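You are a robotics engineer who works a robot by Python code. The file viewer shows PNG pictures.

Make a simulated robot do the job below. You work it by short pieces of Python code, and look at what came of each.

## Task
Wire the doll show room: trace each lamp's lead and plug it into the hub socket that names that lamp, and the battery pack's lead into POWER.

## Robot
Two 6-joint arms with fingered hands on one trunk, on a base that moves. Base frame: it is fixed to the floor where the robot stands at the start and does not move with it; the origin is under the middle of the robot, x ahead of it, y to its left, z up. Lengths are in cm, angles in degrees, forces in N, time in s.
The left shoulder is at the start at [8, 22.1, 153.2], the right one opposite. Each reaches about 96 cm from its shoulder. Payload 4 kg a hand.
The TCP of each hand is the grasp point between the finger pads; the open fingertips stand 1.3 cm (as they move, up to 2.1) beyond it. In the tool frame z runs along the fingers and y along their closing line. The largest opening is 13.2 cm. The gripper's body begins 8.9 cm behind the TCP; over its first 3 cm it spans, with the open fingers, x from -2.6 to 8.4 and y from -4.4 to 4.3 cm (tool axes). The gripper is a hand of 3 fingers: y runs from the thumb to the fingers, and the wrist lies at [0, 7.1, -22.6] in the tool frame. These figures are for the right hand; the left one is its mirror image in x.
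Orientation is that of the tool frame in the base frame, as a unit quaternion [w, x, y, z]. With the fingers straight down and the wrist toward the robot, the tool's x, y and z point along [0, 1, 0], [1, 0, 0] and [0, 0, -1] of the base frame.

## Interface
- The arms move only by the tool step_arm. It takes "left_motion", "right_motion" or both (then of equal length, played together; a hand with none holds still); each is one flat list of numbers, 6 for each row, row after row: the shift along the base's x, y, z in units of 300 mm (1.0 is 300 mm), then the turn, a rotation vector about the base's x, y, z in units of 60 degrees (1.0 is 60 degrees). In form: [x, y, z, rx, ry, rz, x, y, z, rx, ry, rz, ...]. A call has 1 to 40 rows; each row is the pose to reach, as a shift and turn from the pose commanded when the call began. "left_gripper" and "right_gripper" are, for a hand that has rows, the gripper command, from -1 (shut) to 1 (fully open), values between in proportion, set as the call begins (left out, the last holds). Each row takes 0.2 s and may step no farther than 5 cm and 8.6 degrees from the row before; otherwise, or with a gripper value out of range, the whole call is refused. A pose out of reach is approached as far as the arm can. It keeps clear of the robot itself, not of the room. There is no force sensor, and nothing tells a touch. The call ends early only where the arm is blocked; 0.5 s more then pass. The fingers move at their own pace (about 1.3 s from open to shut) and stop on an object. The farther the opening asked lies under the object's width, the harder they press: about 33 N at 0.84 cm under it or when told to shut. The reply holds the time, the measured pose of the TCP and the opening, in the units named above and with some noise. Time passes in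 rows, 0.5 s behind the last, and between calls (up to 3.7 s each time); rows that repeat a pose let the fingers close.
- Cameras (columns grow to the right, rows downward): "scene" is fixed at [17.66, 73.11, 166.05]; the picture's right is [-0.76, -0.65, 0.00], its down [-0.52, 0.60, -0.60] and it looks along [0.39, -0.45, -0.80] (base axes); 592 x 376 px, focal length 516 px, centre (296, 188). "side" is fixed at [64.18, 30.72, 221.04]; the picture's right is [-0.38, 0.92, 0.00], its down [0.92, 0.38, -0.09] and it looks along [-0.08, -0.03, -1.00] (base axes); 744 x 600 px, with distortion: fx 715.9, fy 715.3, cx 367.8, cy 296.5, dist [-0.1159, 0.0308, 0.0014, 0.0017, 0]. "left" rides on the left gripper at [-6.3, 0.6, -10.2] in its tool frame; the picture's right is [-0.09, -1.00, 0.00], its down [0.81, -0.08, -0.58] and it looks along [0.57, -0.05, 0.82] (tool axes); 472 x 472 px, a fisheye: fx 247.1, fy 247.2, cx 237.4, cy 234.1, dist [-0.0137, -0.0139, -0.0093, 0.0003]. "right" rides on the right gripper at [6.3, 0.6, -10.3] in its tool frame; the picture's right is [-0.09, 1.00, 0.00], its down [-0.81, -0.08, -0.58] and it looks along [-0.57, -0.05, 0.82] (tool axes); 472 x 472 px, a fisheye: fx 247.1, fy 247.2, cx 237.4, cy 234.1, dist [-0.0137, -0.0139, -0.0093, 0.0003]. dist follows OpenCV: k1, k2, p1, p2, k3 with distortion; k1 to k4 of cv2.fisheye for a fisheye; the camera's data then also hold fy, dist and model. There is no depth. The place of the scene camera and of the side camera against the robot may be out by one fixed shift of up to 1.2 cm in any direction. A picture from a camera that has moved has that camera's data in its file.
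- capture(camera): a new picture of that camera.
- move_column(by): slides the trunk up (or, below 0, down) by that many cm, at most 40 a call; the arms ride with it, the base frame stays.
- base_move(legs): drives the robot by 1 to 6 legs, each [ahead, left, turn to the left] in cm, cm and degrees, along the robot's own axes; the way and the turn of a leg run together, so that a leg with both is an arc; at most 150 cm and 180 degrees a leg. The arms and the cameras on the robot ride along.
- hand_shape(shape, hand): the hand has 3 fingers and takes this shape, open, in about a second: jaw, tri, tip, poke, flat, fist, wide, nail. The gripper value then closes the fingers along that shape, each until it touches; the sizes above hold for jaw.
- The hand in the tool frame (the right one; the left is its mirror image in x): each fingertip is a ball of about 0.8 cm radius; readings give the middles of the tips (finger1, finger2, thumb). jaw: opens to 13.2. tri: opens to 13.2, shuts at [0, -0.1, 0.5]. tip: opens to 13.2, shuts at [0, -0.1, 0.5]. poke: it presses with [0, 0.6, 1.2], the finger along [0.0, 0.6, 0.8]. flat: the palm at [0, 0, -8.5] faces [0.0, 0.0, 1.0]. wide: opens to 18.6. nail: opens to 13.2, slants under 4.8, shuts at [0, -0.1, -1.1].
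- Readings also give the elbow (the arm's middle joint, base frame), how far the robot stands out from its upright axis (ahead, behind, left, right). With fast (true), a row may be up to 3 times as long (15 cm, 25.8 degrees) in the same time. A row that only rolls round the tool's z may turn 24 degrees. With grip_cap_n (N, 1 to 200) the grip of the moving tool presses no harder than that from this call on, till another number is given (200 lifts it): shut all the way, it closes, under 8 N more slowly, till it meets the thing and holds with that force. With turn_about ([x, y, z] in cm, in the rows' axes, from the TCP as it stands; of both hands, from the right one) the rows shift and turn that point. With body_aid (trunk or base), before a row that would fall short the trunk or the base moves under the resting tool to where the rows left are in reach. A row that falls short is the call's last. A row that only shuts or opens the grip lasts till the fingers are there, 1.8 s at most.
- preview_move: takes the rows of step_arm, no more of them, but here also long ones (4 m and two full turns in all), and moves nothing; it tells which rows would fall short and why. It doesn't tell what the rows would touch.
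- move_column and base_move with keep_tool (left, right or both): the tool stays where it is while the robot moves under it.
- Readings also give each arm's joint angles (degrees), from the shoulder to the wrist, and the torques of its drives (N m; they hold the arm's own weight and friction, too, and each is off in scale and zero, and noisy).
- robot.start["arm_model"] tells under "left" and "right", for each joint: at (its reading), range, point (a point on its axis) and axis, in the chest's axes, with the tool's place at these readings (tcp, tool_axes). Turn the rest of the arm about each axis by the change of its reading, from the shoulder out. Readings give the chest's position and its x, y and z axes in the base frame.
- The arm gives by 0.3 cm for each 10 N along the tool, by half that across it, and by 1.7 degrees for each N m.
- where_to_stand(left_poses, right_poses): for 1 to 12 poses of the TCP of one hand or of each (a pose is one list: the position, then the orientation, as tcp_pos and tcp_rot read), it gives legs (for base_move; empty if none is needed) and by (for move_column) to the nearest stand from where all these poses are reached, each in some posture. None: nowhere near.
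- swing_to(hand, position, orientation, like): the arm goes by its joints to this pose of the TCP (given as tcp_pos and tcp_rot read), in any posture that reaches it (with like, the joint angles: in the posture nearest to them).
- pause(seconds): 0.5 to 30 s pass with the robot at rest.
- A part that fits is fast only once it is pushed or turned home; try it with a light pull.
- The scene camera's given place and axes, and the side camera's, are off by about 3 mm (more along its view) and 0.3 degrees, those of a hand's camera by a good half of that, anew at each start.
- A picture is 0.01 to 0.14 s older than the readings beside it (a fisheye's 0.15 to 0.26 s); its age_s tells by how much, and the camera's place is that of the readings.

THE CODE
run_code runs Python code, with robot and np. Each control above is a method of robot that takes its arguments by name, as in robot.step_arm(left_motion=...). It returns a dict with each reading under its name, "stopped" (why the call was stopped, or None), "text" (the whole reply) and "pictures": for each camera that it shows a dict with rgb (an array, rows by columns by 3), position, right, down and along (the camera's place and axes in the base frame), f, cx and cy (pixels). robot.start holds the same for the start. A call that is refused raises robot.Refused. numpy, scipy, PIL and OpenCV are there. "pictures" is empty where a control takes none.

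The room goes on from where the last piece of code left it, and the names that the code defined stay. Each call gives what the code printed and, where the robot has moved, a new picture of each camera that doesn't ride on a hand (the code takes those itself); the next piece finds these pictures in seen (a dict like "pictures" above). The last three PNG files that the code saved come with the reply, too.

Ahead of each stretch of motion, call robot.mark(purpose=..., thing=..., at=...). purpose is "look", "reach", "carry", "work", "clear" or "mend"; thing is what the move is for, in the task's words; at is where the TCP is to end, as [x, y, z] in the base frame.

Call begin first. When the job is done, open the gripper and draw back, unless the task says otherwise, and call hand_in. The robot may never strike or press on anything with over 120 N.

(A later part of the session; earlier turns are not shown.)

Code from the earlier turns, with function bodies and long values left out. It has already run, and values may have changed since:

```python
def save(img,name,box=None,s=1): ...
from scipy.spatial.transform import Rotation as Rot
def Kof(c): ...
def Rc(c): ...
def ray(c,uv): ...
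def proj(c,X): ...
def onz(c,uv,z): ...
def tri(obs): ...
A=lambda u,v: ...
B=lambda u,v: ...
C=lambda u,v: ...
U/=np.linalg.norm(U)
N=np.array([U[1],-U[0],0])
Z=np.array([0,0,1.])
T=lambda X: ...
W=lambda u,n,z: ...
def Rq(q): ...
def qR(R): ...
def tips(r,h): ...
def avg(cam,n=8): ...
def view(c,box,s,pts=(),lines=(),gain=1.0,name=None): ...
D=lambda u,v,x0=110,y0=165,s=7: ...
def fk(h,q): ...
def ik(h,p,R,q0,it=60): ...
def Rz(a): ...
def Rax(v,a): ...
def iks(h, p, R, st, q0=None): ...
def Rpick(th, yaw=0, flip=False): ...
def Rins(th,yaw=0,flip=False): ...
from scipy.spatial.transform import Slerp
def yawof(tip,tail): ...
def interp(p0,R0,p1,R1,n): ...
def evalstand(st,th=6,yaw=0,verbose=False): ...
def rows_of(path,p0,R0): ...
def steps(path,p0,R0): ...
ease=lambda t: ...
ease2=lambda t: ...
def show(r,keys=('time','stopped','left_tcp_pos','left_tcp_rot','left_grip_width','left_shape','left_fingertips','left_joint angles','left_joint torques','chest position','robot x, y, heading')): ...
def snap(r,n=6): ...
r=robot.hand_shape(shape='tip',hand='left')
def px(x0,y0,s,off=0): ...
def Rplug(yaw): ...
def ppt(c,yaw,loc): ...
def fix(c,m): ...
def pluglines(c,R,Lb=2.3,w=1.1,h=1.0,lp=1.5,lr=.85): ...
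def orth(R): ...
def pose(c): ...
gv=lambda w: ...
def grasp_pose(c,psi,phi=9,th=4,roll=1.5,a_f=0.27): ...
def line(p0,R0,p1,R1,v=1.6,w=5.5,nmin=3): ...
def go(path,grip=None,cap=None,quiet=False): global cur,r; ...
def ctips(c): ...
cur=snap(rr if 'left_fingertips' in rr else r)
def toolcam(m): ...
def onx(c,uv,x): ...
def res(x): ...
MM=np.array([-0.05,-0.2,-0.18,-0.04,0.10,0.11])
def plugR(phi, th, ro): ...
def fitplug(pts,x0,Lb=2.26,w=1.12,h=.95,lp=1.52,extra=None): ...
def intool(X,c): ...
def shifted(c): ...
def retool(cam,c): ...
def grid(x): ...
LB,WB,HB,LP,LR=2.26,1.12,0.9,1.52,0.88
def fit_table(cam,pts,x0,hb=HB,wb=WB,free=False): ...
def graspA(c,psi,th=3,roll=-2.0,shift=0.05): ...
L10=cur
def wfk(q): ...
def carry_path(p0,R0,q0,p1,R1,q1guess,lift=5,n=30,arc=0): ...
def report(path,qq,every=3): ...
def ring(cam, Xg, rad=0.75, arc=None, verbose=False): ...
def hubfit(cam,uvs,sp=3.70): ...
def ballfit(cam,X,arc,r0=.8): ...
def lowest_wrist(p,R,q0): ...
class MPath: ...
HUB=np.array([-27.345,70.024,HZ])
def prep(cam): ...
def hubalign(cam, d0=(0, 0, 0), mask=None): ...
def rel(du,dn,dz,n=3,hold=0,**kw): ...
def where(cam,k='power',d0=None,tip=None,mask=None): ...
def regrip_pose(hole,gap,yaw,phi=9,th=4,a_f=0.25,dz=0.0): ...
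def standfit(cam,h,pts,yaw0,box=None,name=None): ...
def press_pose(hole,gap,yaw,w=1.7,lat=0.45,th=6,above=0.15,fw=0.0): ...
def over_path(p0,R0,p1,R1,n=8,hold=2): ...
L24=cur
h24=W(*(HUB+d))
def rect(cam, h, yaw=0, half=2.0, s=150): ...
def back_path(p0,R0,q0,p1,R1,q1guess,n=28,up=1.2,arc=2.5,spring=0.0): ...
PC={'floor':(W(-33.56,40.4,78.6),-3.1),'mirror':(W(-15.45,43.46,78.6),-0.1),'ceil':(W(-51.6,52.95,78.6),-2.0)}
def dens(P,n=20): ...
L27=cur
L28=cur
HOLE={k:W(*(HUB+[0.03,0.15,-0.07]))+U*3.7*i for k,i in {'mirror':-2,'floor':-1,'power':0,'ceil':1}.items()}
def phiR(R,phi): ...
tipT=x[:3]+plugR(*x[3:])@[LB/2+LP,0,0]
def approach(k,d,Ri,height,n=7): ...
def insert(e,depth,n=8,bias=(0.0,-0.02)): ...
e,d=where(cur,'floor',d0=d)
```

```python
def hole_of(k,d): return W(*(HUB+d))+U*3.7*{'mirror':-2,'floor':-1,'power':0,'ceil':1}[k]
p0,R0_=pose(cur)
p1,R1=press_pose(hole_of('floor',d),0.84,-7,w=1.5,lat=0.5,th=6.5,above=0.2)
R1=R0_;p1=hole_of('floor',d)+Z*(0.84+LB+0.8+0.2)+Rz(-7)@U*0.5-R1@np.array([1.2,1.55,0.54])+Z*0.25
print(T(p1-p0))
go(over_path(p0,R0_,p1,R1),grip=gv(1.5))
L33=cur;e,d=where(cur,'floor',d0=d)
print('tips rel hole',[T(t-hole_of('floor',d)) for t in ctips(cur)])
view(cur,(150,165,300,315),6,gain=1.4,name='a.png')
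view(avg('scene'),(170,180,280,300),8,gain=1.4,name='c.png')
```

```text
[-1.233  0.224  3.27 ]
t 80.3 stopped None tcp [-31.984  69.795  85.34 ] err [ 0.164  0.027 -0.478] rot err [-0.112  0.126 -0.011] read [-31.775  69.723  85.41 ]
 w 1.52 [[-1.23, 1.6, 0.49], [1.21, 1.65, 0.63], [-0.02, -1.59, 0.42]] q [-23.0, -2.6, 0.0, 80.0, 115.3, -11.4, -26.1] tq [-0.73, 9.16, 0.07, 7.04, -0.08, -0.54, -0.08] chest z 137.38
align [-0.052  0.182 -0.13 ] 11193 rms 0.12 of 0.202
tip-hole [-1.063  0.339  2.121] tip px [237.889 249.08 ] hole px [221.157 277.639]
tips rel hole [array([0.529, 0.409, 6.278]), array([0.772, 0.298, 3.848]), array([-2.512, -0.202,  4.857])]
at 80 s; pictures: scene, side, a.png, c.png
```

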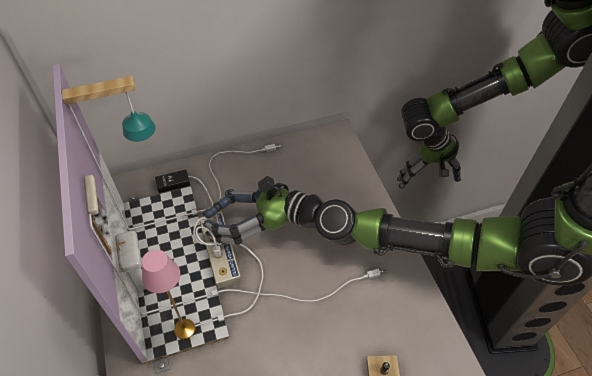

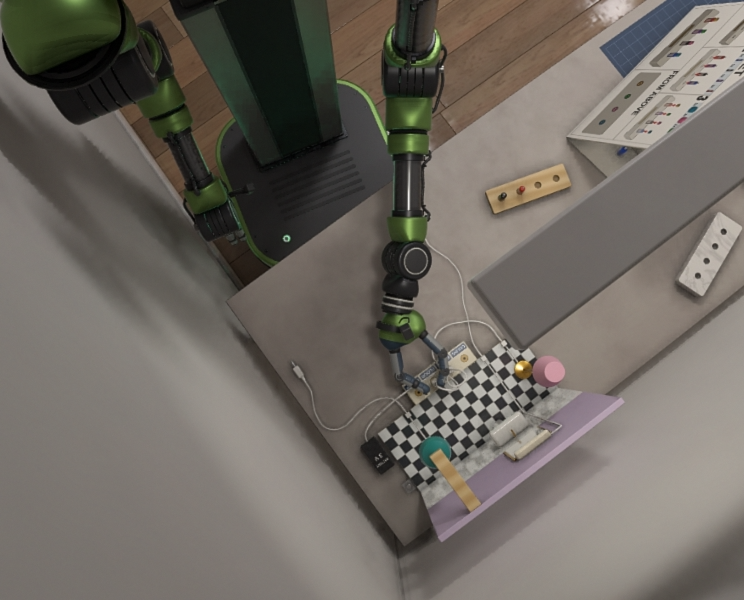

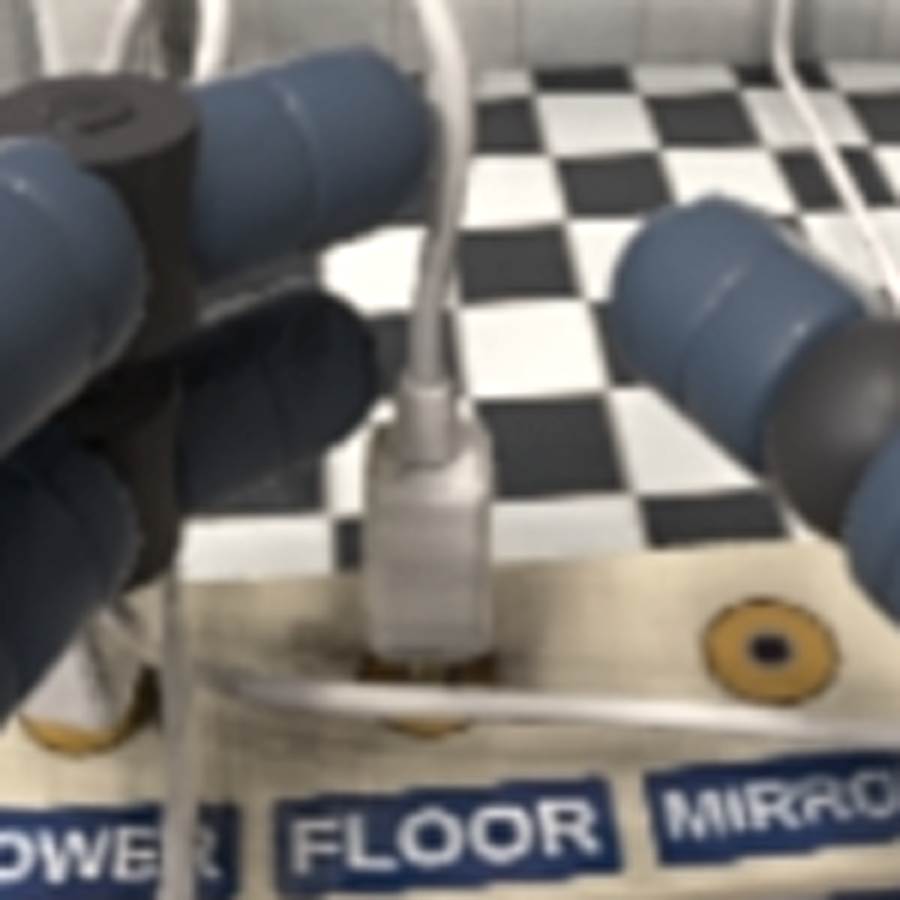

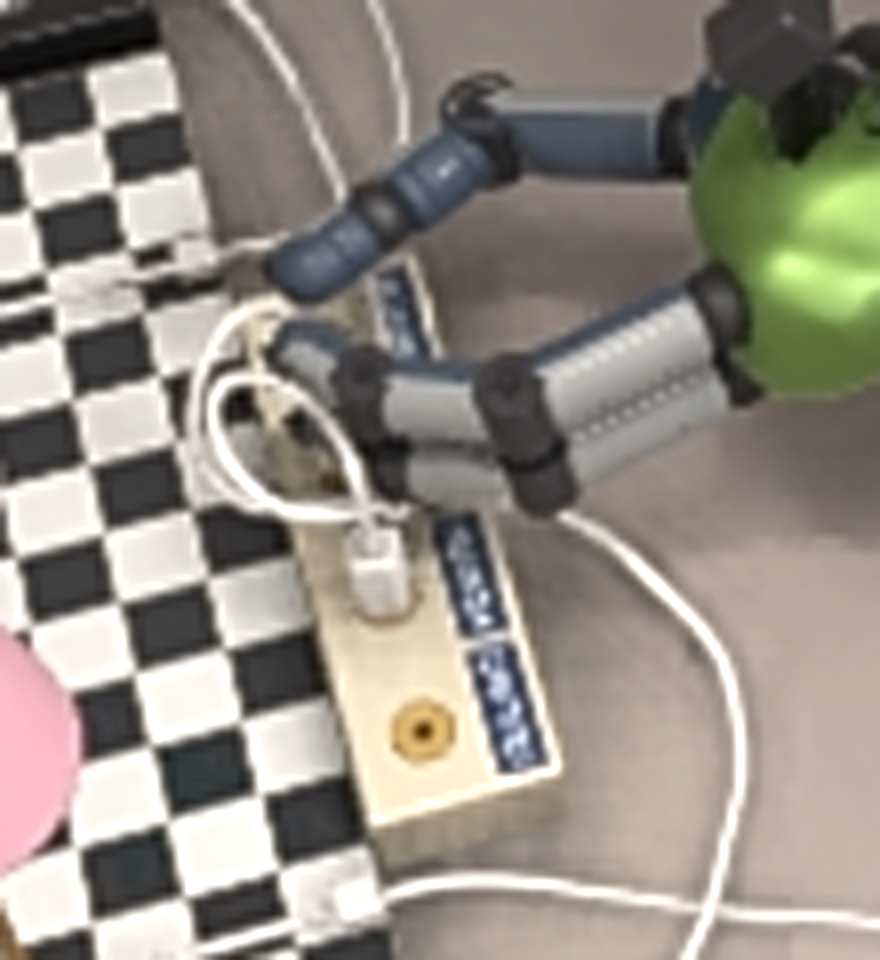

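```python
K=px(150,165,6)
x,p,R=standfit(L33,hole_of('floor',d),[((LB/2,0,HB/2),K(428,658)),((-LB/2,0,HB/2),K(428,503)),((-LB/2-LR,0,0),K(426,388))],-10)
top=p-R[:,0]*LB/2;print(T(top-hole_of('floor',d)),T(ctips(cur)[1]-top))
view(fix(cur,MM),(180,200,260,300),9,pts=[ctips(cur)[1],top],lines=pluglines(p,R,LB,WB,HB,lp=x[0]),gain=1.6,name='a.png')
```

```text
gap,yaw,tiltU,tiltN [ 0.924 -4.575 -1.319  1.031] [ 0.1  0.1 -0.2 -0.5  0.1  0.4 -0.2  0.2  0.3]
tips in plug axes [[-4.202  0.684 -0.501]
 [-1.771  0.869 -0.319]
 [-2.851 -2.424 -0.104]]
[-0.057 -0.073  3.183] [0.829 0.372 0.665]
at 80 s; pictures: a.png
```

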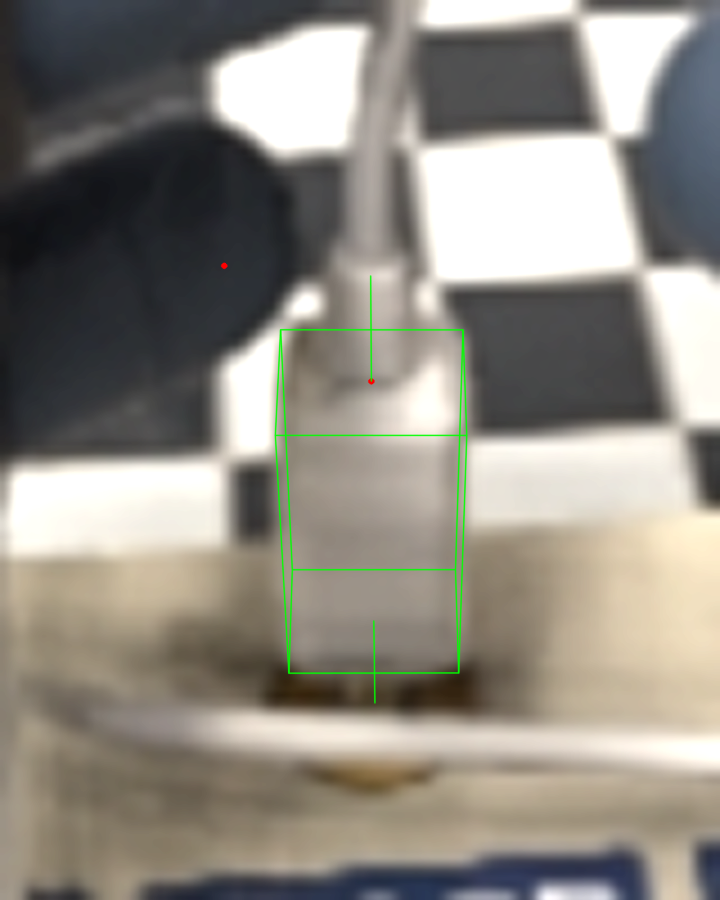

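```python
def press(du,dn,up,down,n=6):
    p0,R0_=pose(cur);path=[(p0+W(du*.4,dn*.4,up),R0_),(p0+W(du,dn,up),R0_)]
    path+=[(p0+W(du,dn,up-down*ease2(t)),R0_) for t in np.linspace(0,1,n+1)[1:]]
    return go(path+[path[-1]])
press(-0.45,-0.33,0.25,1.3)
L34=cur;e,d=where(cur,'floor',d0=d)
print('tips rel hole',[T(t-hole_of('floor',d)) for t in ctips(cur)])
view(cur,(150,165,300,315),6,gain=1.4,name='a.png')
```

```text
t 82.7 stopped None tcp [-32.512  69.354  85.   ] err [-0.078 -0.11   0.71 ] rot err [ 0.782 -0.186 -0.009] read [-32.407  69.508  85.02 ]
 w 1.55 [[-1.23, 1.6, 0.49], [1.25, 1.85, 0.62], [-0.02, -1.59, 0.42]] q [-24.1, -1.9, 0.0, 77.9, 125.2, -11.3, -36.6] tq [-2.35, 2.01, 0.0, 1.44, 0.73, 0.3, 1.28] chest z 137.3
align [0.019 0.086 0.01 ] 8552 rms 0.13 of 0.212
tip-hole [-1.65   0.032  1.651] tip px [237.889 249.08 ] hole px [211.373 270.209]
tips rel hole [array([-0.075,  0.048,  5.815]), array([ 0.38 , -0.019,  3.362]), array([-3.111, -0.545,  4.374])]
at 83 s; pictures: scene, side, a.png
```

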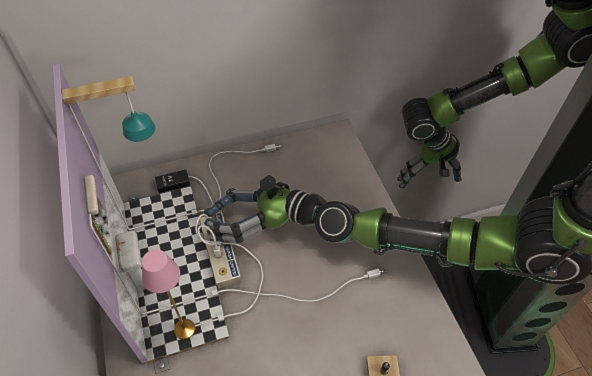

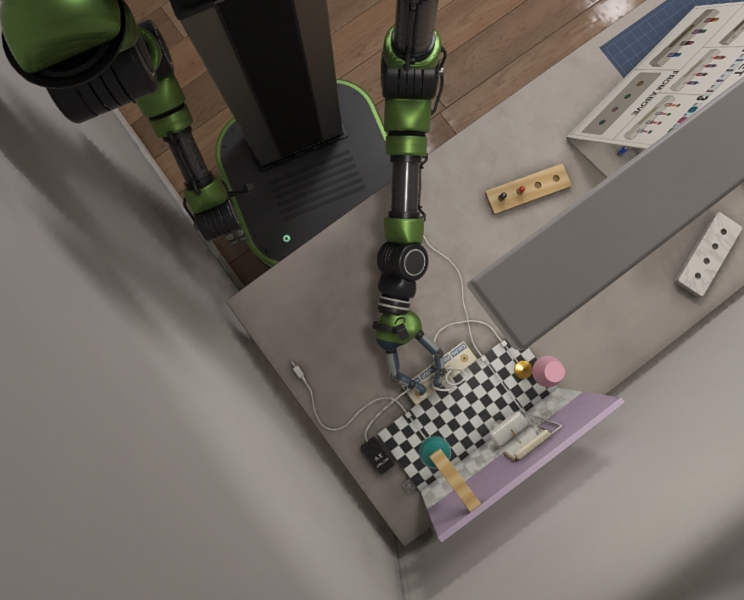

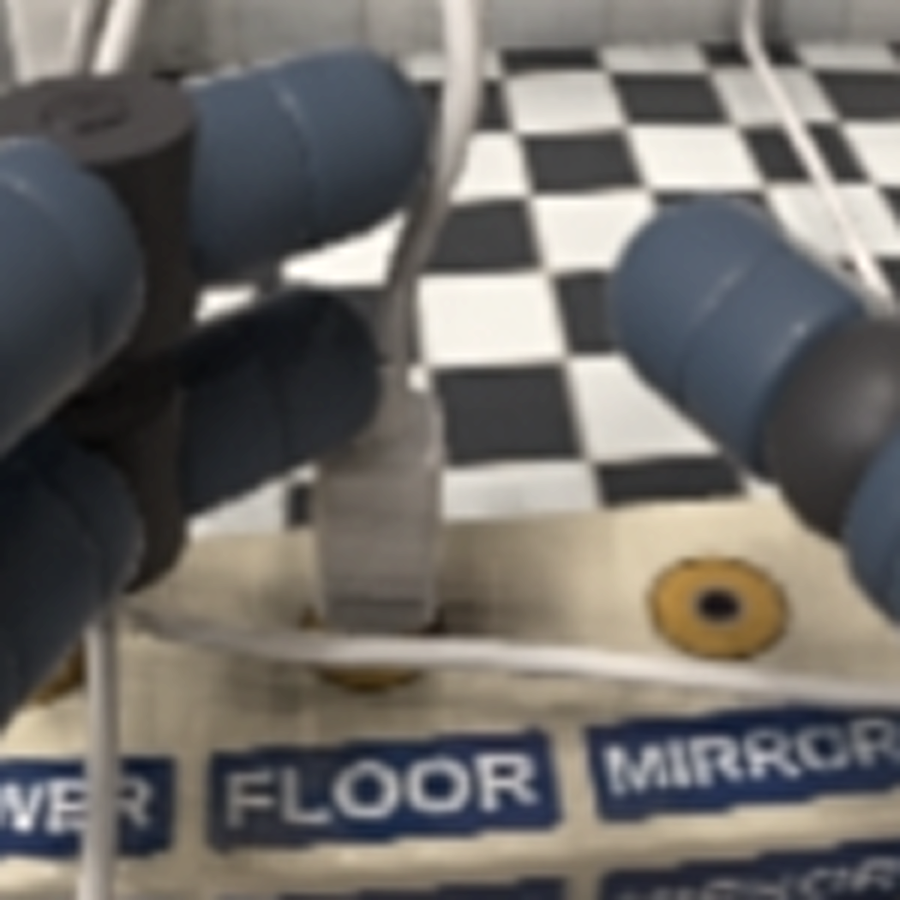

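```python
rel(0,0,-0.6,n=4,hold=1)
L35=cur;e,d=where(cur,'floor',d0=d)
print('tips rel hole',[T(t-hole_of('floor',d)) for t in ctips(cur)])
view(cur,(150,165,300,315),6,gain=1.4,name='a.png')
```

```text
t 84.2 stopped None tcp [-32.403  69.492  84.437] err [0.109 0.138 0.037] rot err [0.18  0.064 0.11 ] read [-32.434  69.443  84.53 ]
 w 1.49 [[-1.23, 1.6, 0.49], [1.18, 1.6, 0.48], [-0.02, -1.59, 0.42]] q [-24.0, -1.6, 0.0, 76.6, 128.8, -11.8, -40.4] tq [-2.94, 1.55, 0.1, 0.58, 0.89, 0.21, 1.47] chest z 137.29
align [ 0.014  0.211 -0.056] 7549 rms 0.137 of 0.222
tip-hole [-1.526  0.052  1.155] tip px [237.889 249.08 ] hole px [212.95  265.039]
tips rel hole [array([0.037, 0.055, 5.323]), array([ 0.262, -0.171,  2.934]), array([-2.996, -0.529,  3.872])]
at 84 s; pictures: scene, side, a.png
```

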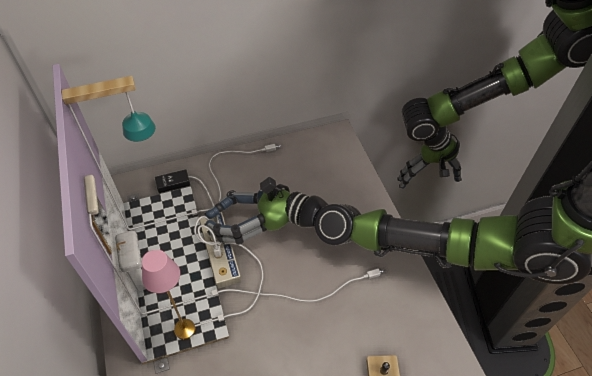

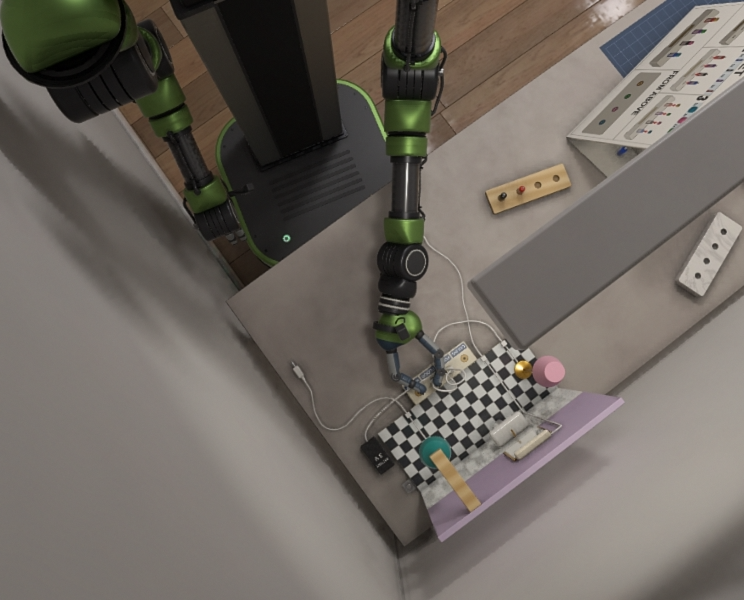

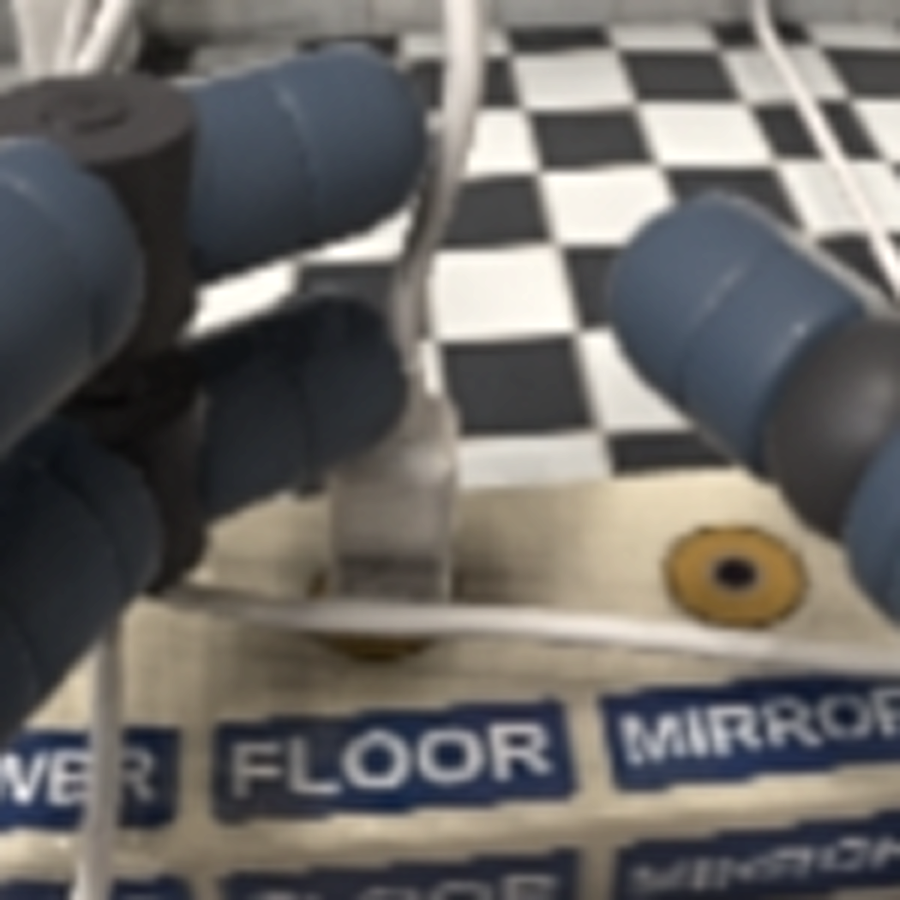

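```python
rel(0,0,-0.25,n=2,hold=1)
L36=cur;e,d=where(cur,'floor',d0=d)
print('tips rel hole',[T(t-hole_of('floor',d)) for t in ctips(cur)])
d35=hubalign(L35,d);d34=hubalign(L34,d)
save(np.hstack([rect(c,h,half=1.1) for c,h in((L24,h24),(L34,hole_of('floor',d34)),(L35,hole_of('floor',d35)),(L36,hole_of('floor',d)))]),'a.png')
```

```text
t 85.0 stopped None tcp [-32.453  69.466  84.459] err [-0.051 -0.026  0.272] rot err [ 0.094  0.001 -0.002] read [-32.444  69.425  84.51 ]
 w 1.49 [[-1.23, 1.6, 0.49], [1.18, 1.6, 0.48], [-0.02, -1.59, 0.42]] q [-24.0, -1.5, 0.0, 76.2, 130.0, -12.1, -41.8] tq [-3.66, 0.38, 0.35, -1.54, 1.18, 0.62, 1.81] chest z 137.36
align [0.001 0.152 0.015] 7453 rms 0.136 of 0.222
tip-hole [-1.561  0.089  1.107] tip px [237.889 249.08 ] hole px [212.389 265.037]
tips rel hole [array([-0.001,  0.087,  5.276]), array([ 0.225, -0.136,  2.887]), array([-3.033, -0.495,  3.823])]
align [ 0.014  0.21  -0.054] 7545 rms 0.137 of 0.222
align [0.019 0.086 0.01 ] 8560 rms 0.13 of 0.212
at 85 s; pictures: scene, side, a.png
```

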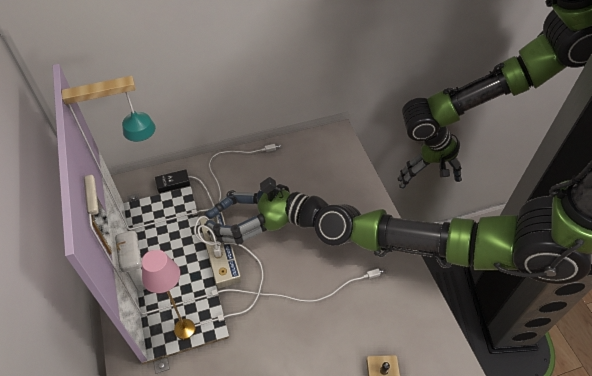

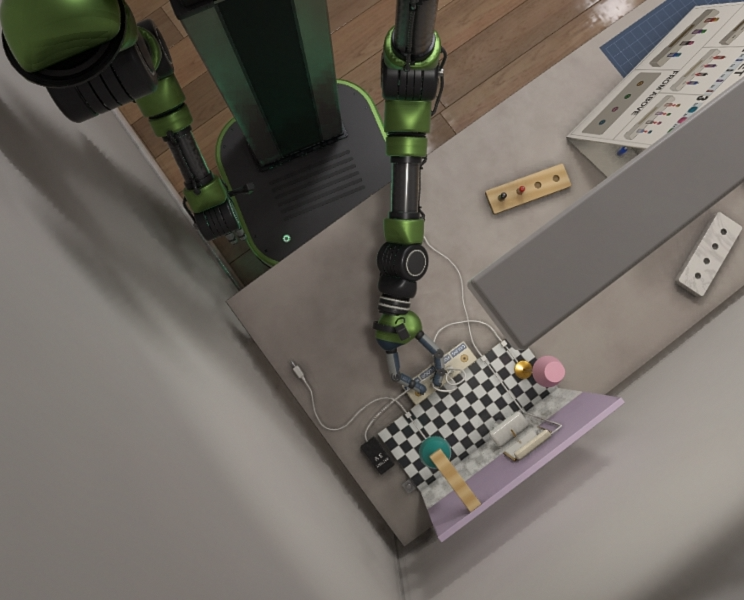

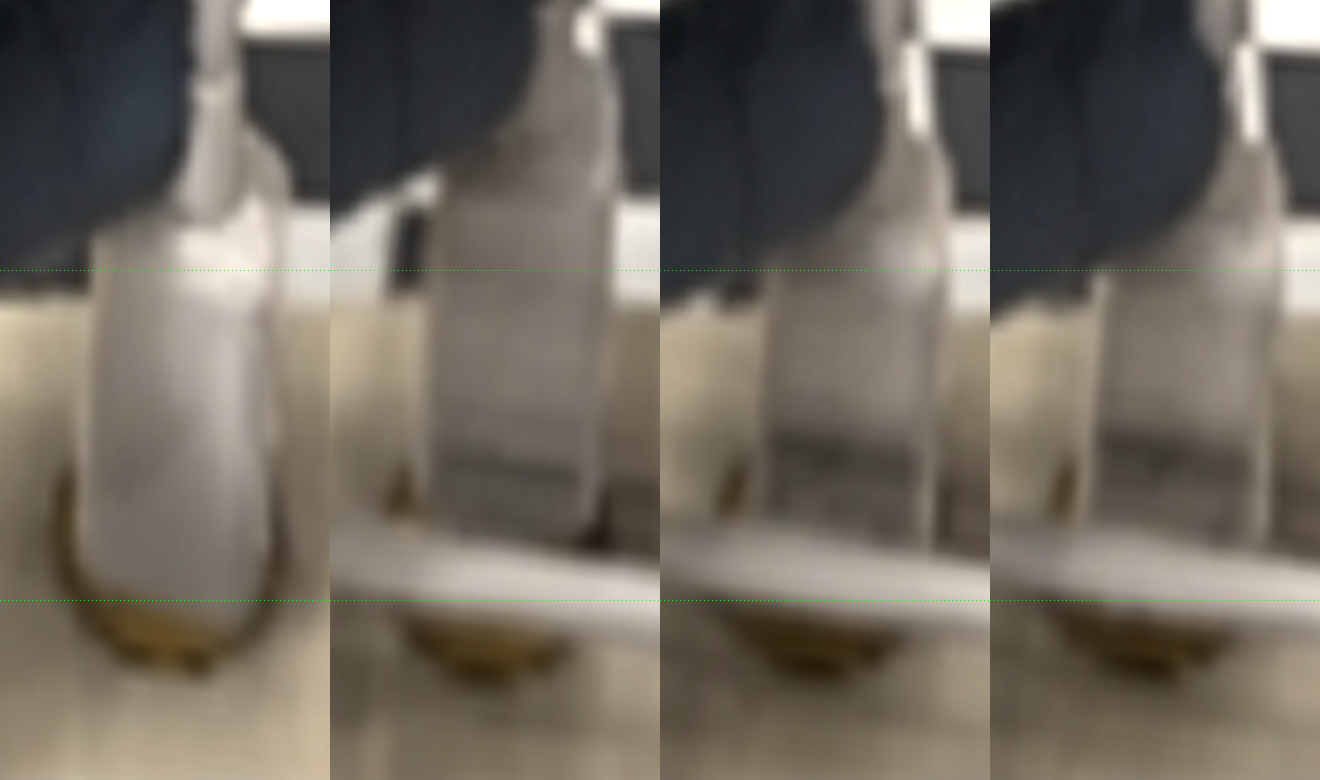

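```python
pg,Rg,tp=graspA(*PC['mirror'],th=2,roll=-2.3)
p0,R0_=pose(cur)
path,qq=back_path(p0,R0_,r['left_joint angles'],pg+Z*2.8,Rg,[-10,-15,0,115,40,-85,115],spring=0.95,up=0.6,n=28)
report(path,qq);print(steps(path,p0,R0_))
pv=robot.preview_move(left_motion=rows_of(path,p0,R0_))['text'];print(pv)
assert pv.startswith('every row')
robot.mark(purpose='reach',thing="mirror lamp's plug",at=[float(v) for v in pg])
go(path,grip=gv(2.6))
L37=cur;sc37=avg('scene');sd37=avg('side')
view(cur,(205,155,275,245),10,gain=1.5,name='a.png')
view(sc37,(150,150,310,330),6,gain=1.4,name='b.png')
view(sd37,(340,310,500,460),7,gain=1.4,name='c.png')
```

```text
0 [-32.5  69.5  85. ] [-24.  -1.  77. 128. -12. -40.] wrist [-22.7  48.   87.8]
3 [-32.5  68.   86. ] [-25.  -3.  80. 129. -10. -41.] wrist [-22.7  46.6  88.9]
6 [-32.4  65.5  86.4] [-24.  -7.  82. 130. -20. -35.] wrist [-20.4  45.1  88.2]
9 [-31.   62.3  87.1] [-18. -12.  88. 115. -34. -14.] wrist [-15.8  44.2  88.8]
12 [-27.9  58.6  87.7] [ -6. -18.  97.  97. -54.  11.] wrist [-9.6 44.1 91.5]
15 [-23.9  54.9  87.4] [  7. -21. 107.  82. -74.  34.] wrist [-4.4 44.4 95.8]
18 [-19.9  51.2  86.1] [ 12. -22. 115.  69. -87.  55.] wrist [ -2.2  44.5 100.3]
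21 [-17.1  47.9  84.6] [  9. -22. 120.  56. -91.  77.] wrist [ -3.4  44.4 103.6]
24 [-15.7  45.2  83.6] [  2. -21. 123.  44. -91.  98.] wrist [ -6.5  44.3 105.4]
27 [-15.5  43.5  83.2] [ -5. -20. 123.  36. -91. 114.] wrist [ -9.3  44.3 106. ]
max dq [4.459 1.95  3.224 6.009 7.082 8.367]
(np.float64(1.9059467925185754), np.float64(6.721772426537818))
every row is in reach
left fingertips at the last pose, as now bent (base frame): [[34.9, 31.2, 81.8], [33.7, 29.1, 81.9], [37.0, 28.5, 81.9]]
t 91.0 stopped None tcp [-15.489  43.597  82.383] err [-0.021  0.07  -0.804] rot err [-0.6    0.183  0.547] read [-15.308  43.599  82.35 ]
 w 2.6 [[-1.25, 2.08, 0.45], [1.2, 2.02, 0.52], [0.04, -2.15, 0.41]] q [-4.3, -19.7, 0.0, 123.3, 36.2, -91.5, 114.6] tq [-1.07, 1.22, -0.09, 6.73, 0.33, 0.26, 0.06] chest z 137.31
at 91 s; pictures: scene, side, a.png, b.png, c.png
```

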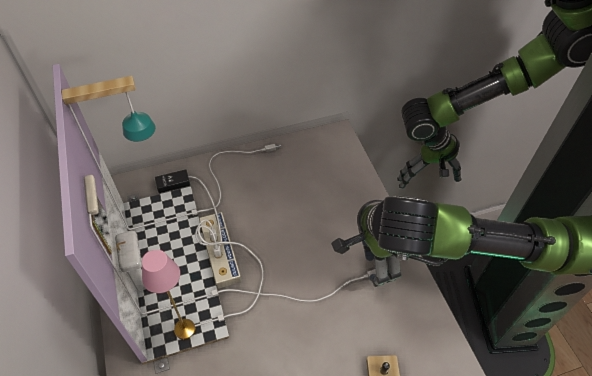

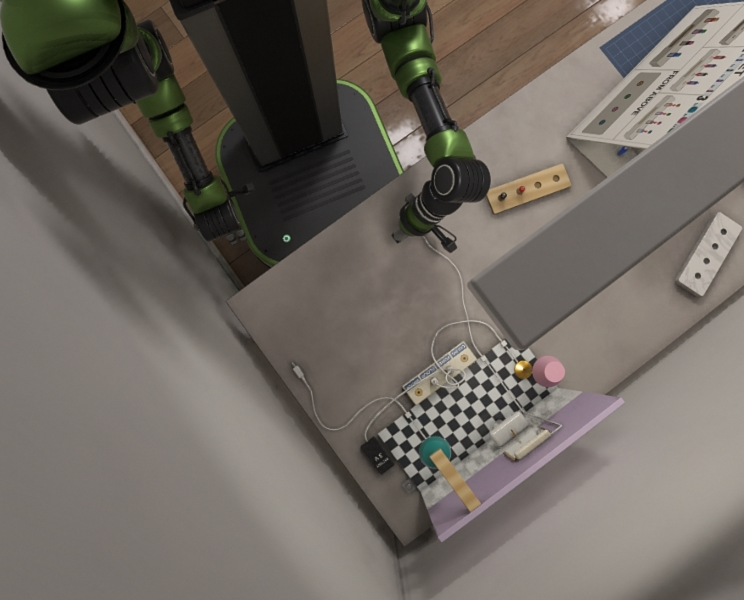

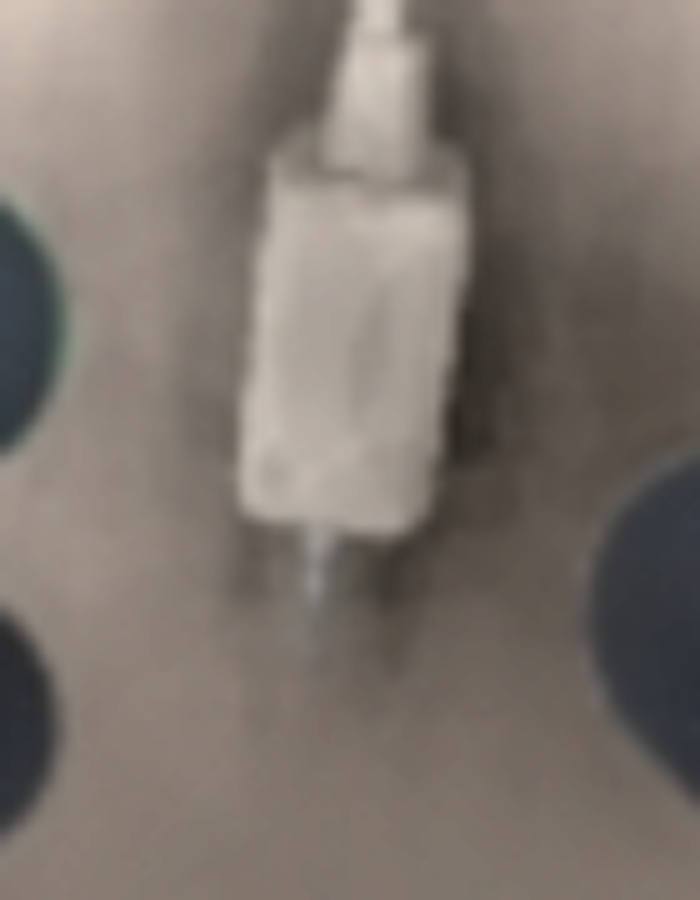

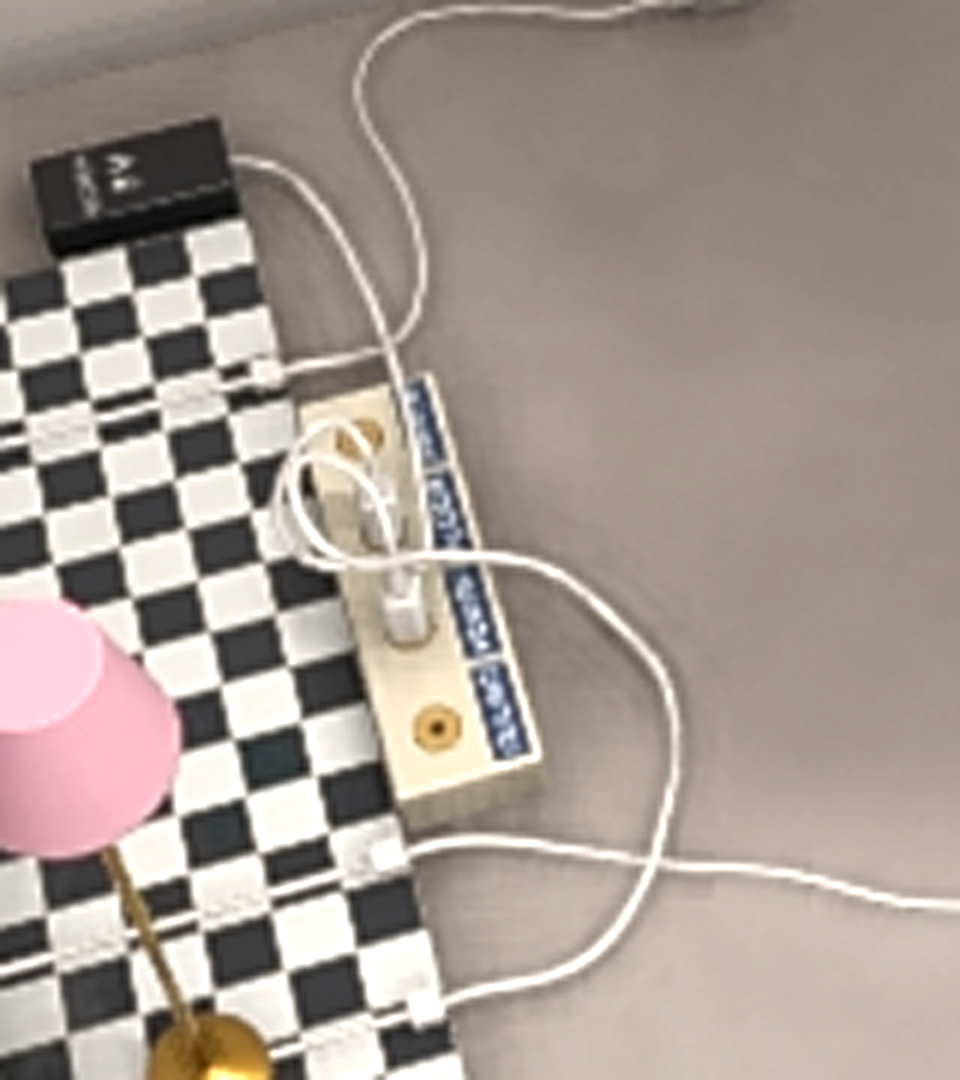

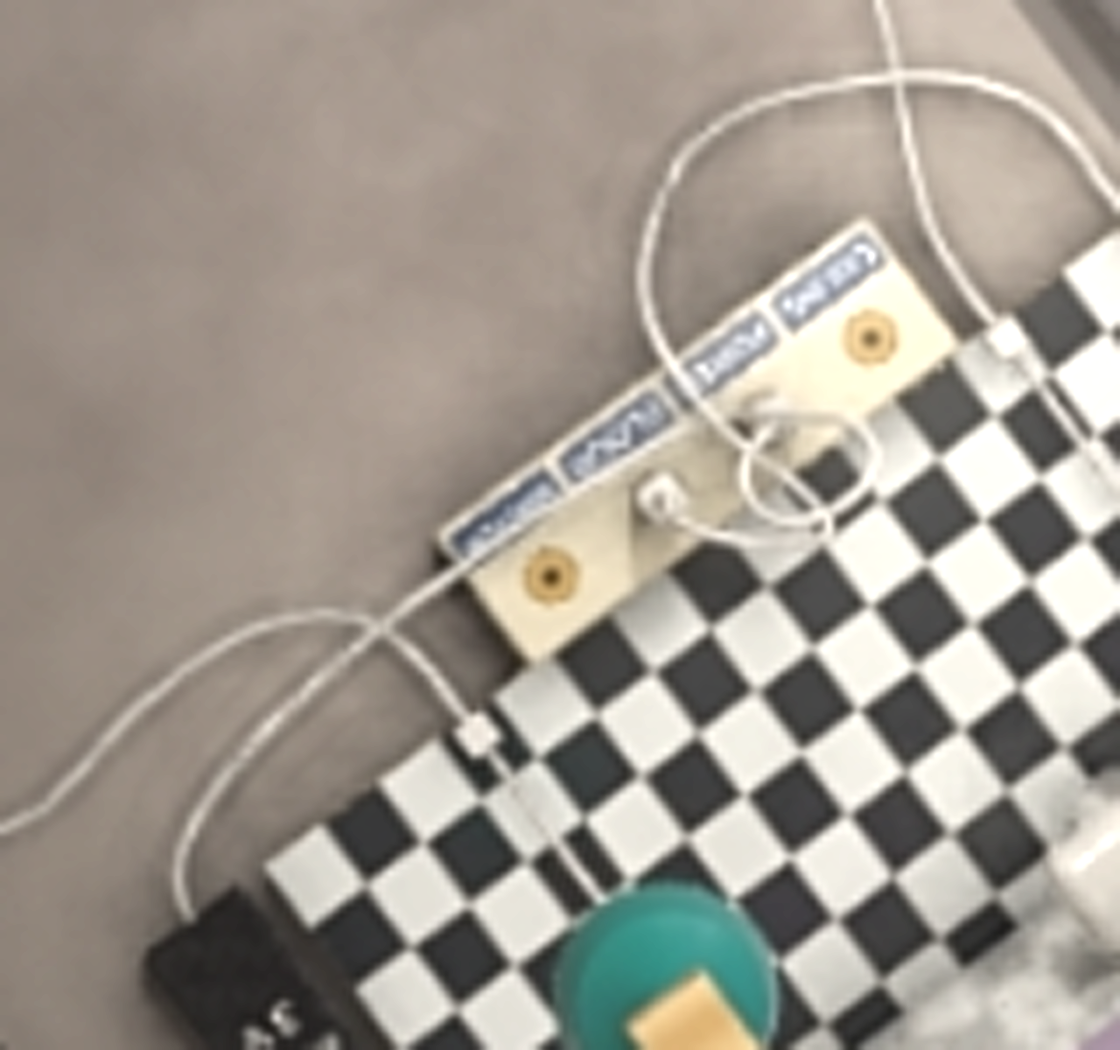

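```python
K=px(205,155,10)
pts=[((1,1,1),K(237,521)),((1,-1,1),K(427,543)),((-1,1,1),K(268,195)),((-1,-1,1),K(473,210)),((-1,1,-1),K(282,128)),((-1,-1,-1),K(470,142)),('rel',K(388,35)),('tip',K(307,670))]
x,(p,R)=fit_table(L37,pts,[-15.5,43.4,0])
pg,Rg,tp=graspA(p,x[2],th=2,roll=-2.3,shift=0.2)
p0,R0_=pose(cur)
go(line(p0,R0_,pg,Rg,v=0.7))
L38=cur
save(np.hstack([view(c,(205,160,275,260),7,gain=1.6) for c in (L10,L27,L38)]),'a.png')
```

```text
[-15.513  43.323  -0.127] [ 0.5 -0.4 -0.7 -0.7  0.7 -0.7 -0.6 -0.1  0.2  0.2 -0.5  0.9  0.1 -0.3  0.3  1.3]
t 92.6 stopped None tcp [-15.691  43.442  79.572] err [-0.159 -0.098  0.135] rot err [-0.383 -0.324  0.131] read [-15.449  43.521  79.51 ]
 w 2.64 [[-1.25, 2.08, 0.45], [1.2, 2.02, 0.52], [0.04, -2.15, 0.41]] q [-4.4, -20.3, 0.0, 119.0, 36.5, -87.4, 111.1] tq [-0.53, 0.22, -0.05, 5.51, 0.11, 0.3, -0.02] chest z 137.32
at 93 s; pictures: scene, side, a.png
```

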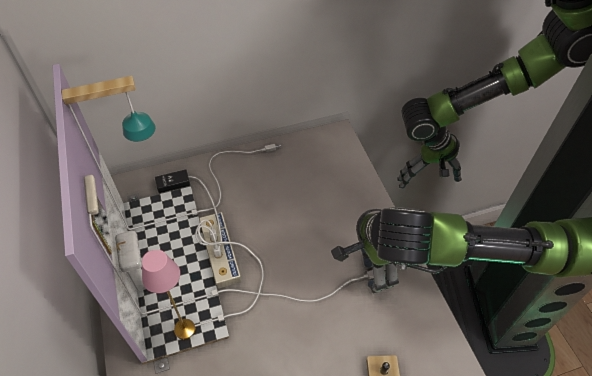

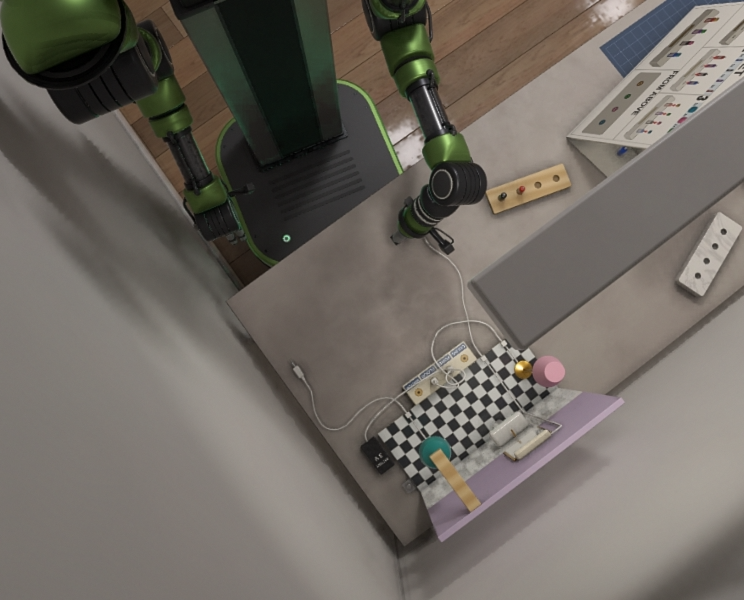

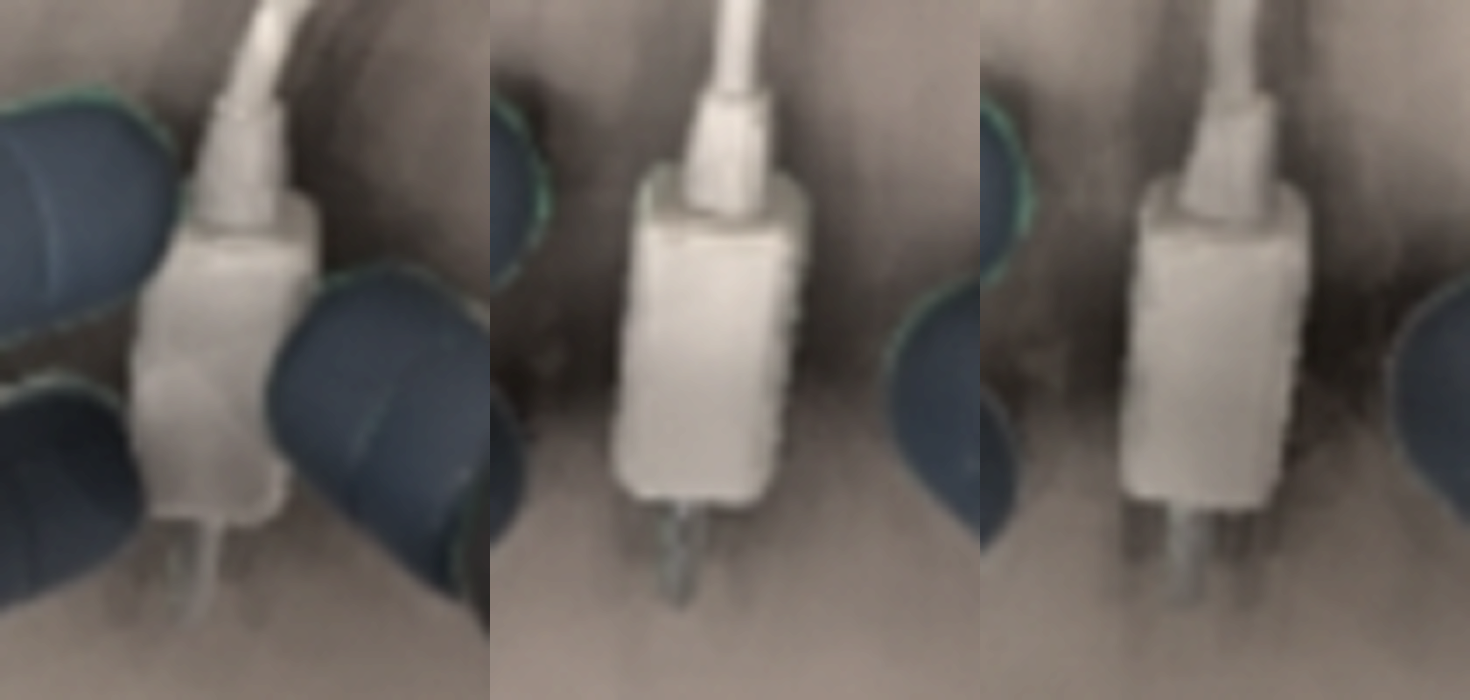

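```python
p0,R0_=pose(cur)
go([(p0,R0_)]*5,grip=-1,cap=15)
L39=cur
save(np.hstack([view(c,(205,160,275,260),7,gain=1.6) for c in (L10,L28,L39)]),'a.png')
ST=(*T(np.array(r['chest position'])),45.1)
p0,R0_=pose(cur)
Rh=phiR(Rins(6,-12),2);ph=HOLE['mirror']+Z*3.0-N*0.6-Rh@np.array([2.76,-0.15,1.06])
path,qq=carry_path(p0,R0_,r['left_joint angles'],ph,Rh,[-24,-1,0,78,120,-16,-35],lift=5,n=30,arc=1.5)
report(path,qq);print(steps(path,p0,R0_))
```

```text
t 94.7 stopped None tcp [-15.535  43.421  79.509] err [ 0.156 -0.021 -0.063] rot err [ 0.037  0.196 -0.101] read [-15.477  43.456  79.39 ]
 w 1.06 [[-1.22, 1.06, 0.54], [1.21, 0.99, 0.51], [0.09, -1.33, 0.34]] q [-4.4, -20.3, 0.0, 118.9, 36.4, -87.3, 111.0] tq [-0.6, 1.37, -0.1, 6.23, 0.26, 0.14, 0.03] chest z 137.31
0 [-15.5  43.4  80.5] [ -4. -20. 120.  36. -89. 112.] wrist [ -9.2  44.3 103.3]
3 [-16.1  44.2  83.2] [ -3. -20. 124.  39. -91. 110.] wrist [ -8.7  44.3 105.7]
6 [-17.6  46.2  85.2] [ -0. -20. 126.  46. -90.  99.] wrist [ -7.4  44.3 106.5]
9 [-19.7  49.1  85.9] [  3. -21. 123.  55. -86.  81.] wrist [ -6.   44.5 104.6]
12 [-22.2  52.3  86.5] [  4. -21. 118.  65. -79.  62.] wrist [ -5.4  44.7 101.3]
15 [-24.8  55.9  86.9] [  2. -20. 110.  75. -68.  43.] wrist [-6.6 45.  97.3]
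18 [-27.5  59.4  87. ] [ -5. -17. 102.  85. -54.  25.] wrist [-9.6 45.4 93.6]
21 [-30.   62.8  86.9] [-12. -13.  94.  95. -40.   7.] wrist [-13.8  46.   90.9]
24 [-32.1  65.7  86.6] [-18.  -8.  87. 104. -28.  -7.] wrist [-18.   46.9  89.5]
27 [-33.8  67.9  86.4] [-22.  -4.  82. 110. -19. -18.] wrist [-21.4  47.8  88.9]
29 [-34.5  68.8  86.3] [-24.  -2.  80. 112. -16. -22.] wrist [-22.9  48.4  88.9]
max dq [2.584 1.636 2.771 3.372 4.882 6.469]
(np.float64(1.494585579355587), np.float64(5.4650957550149775))
at 95 s; pictures: scene, side, a.png
```

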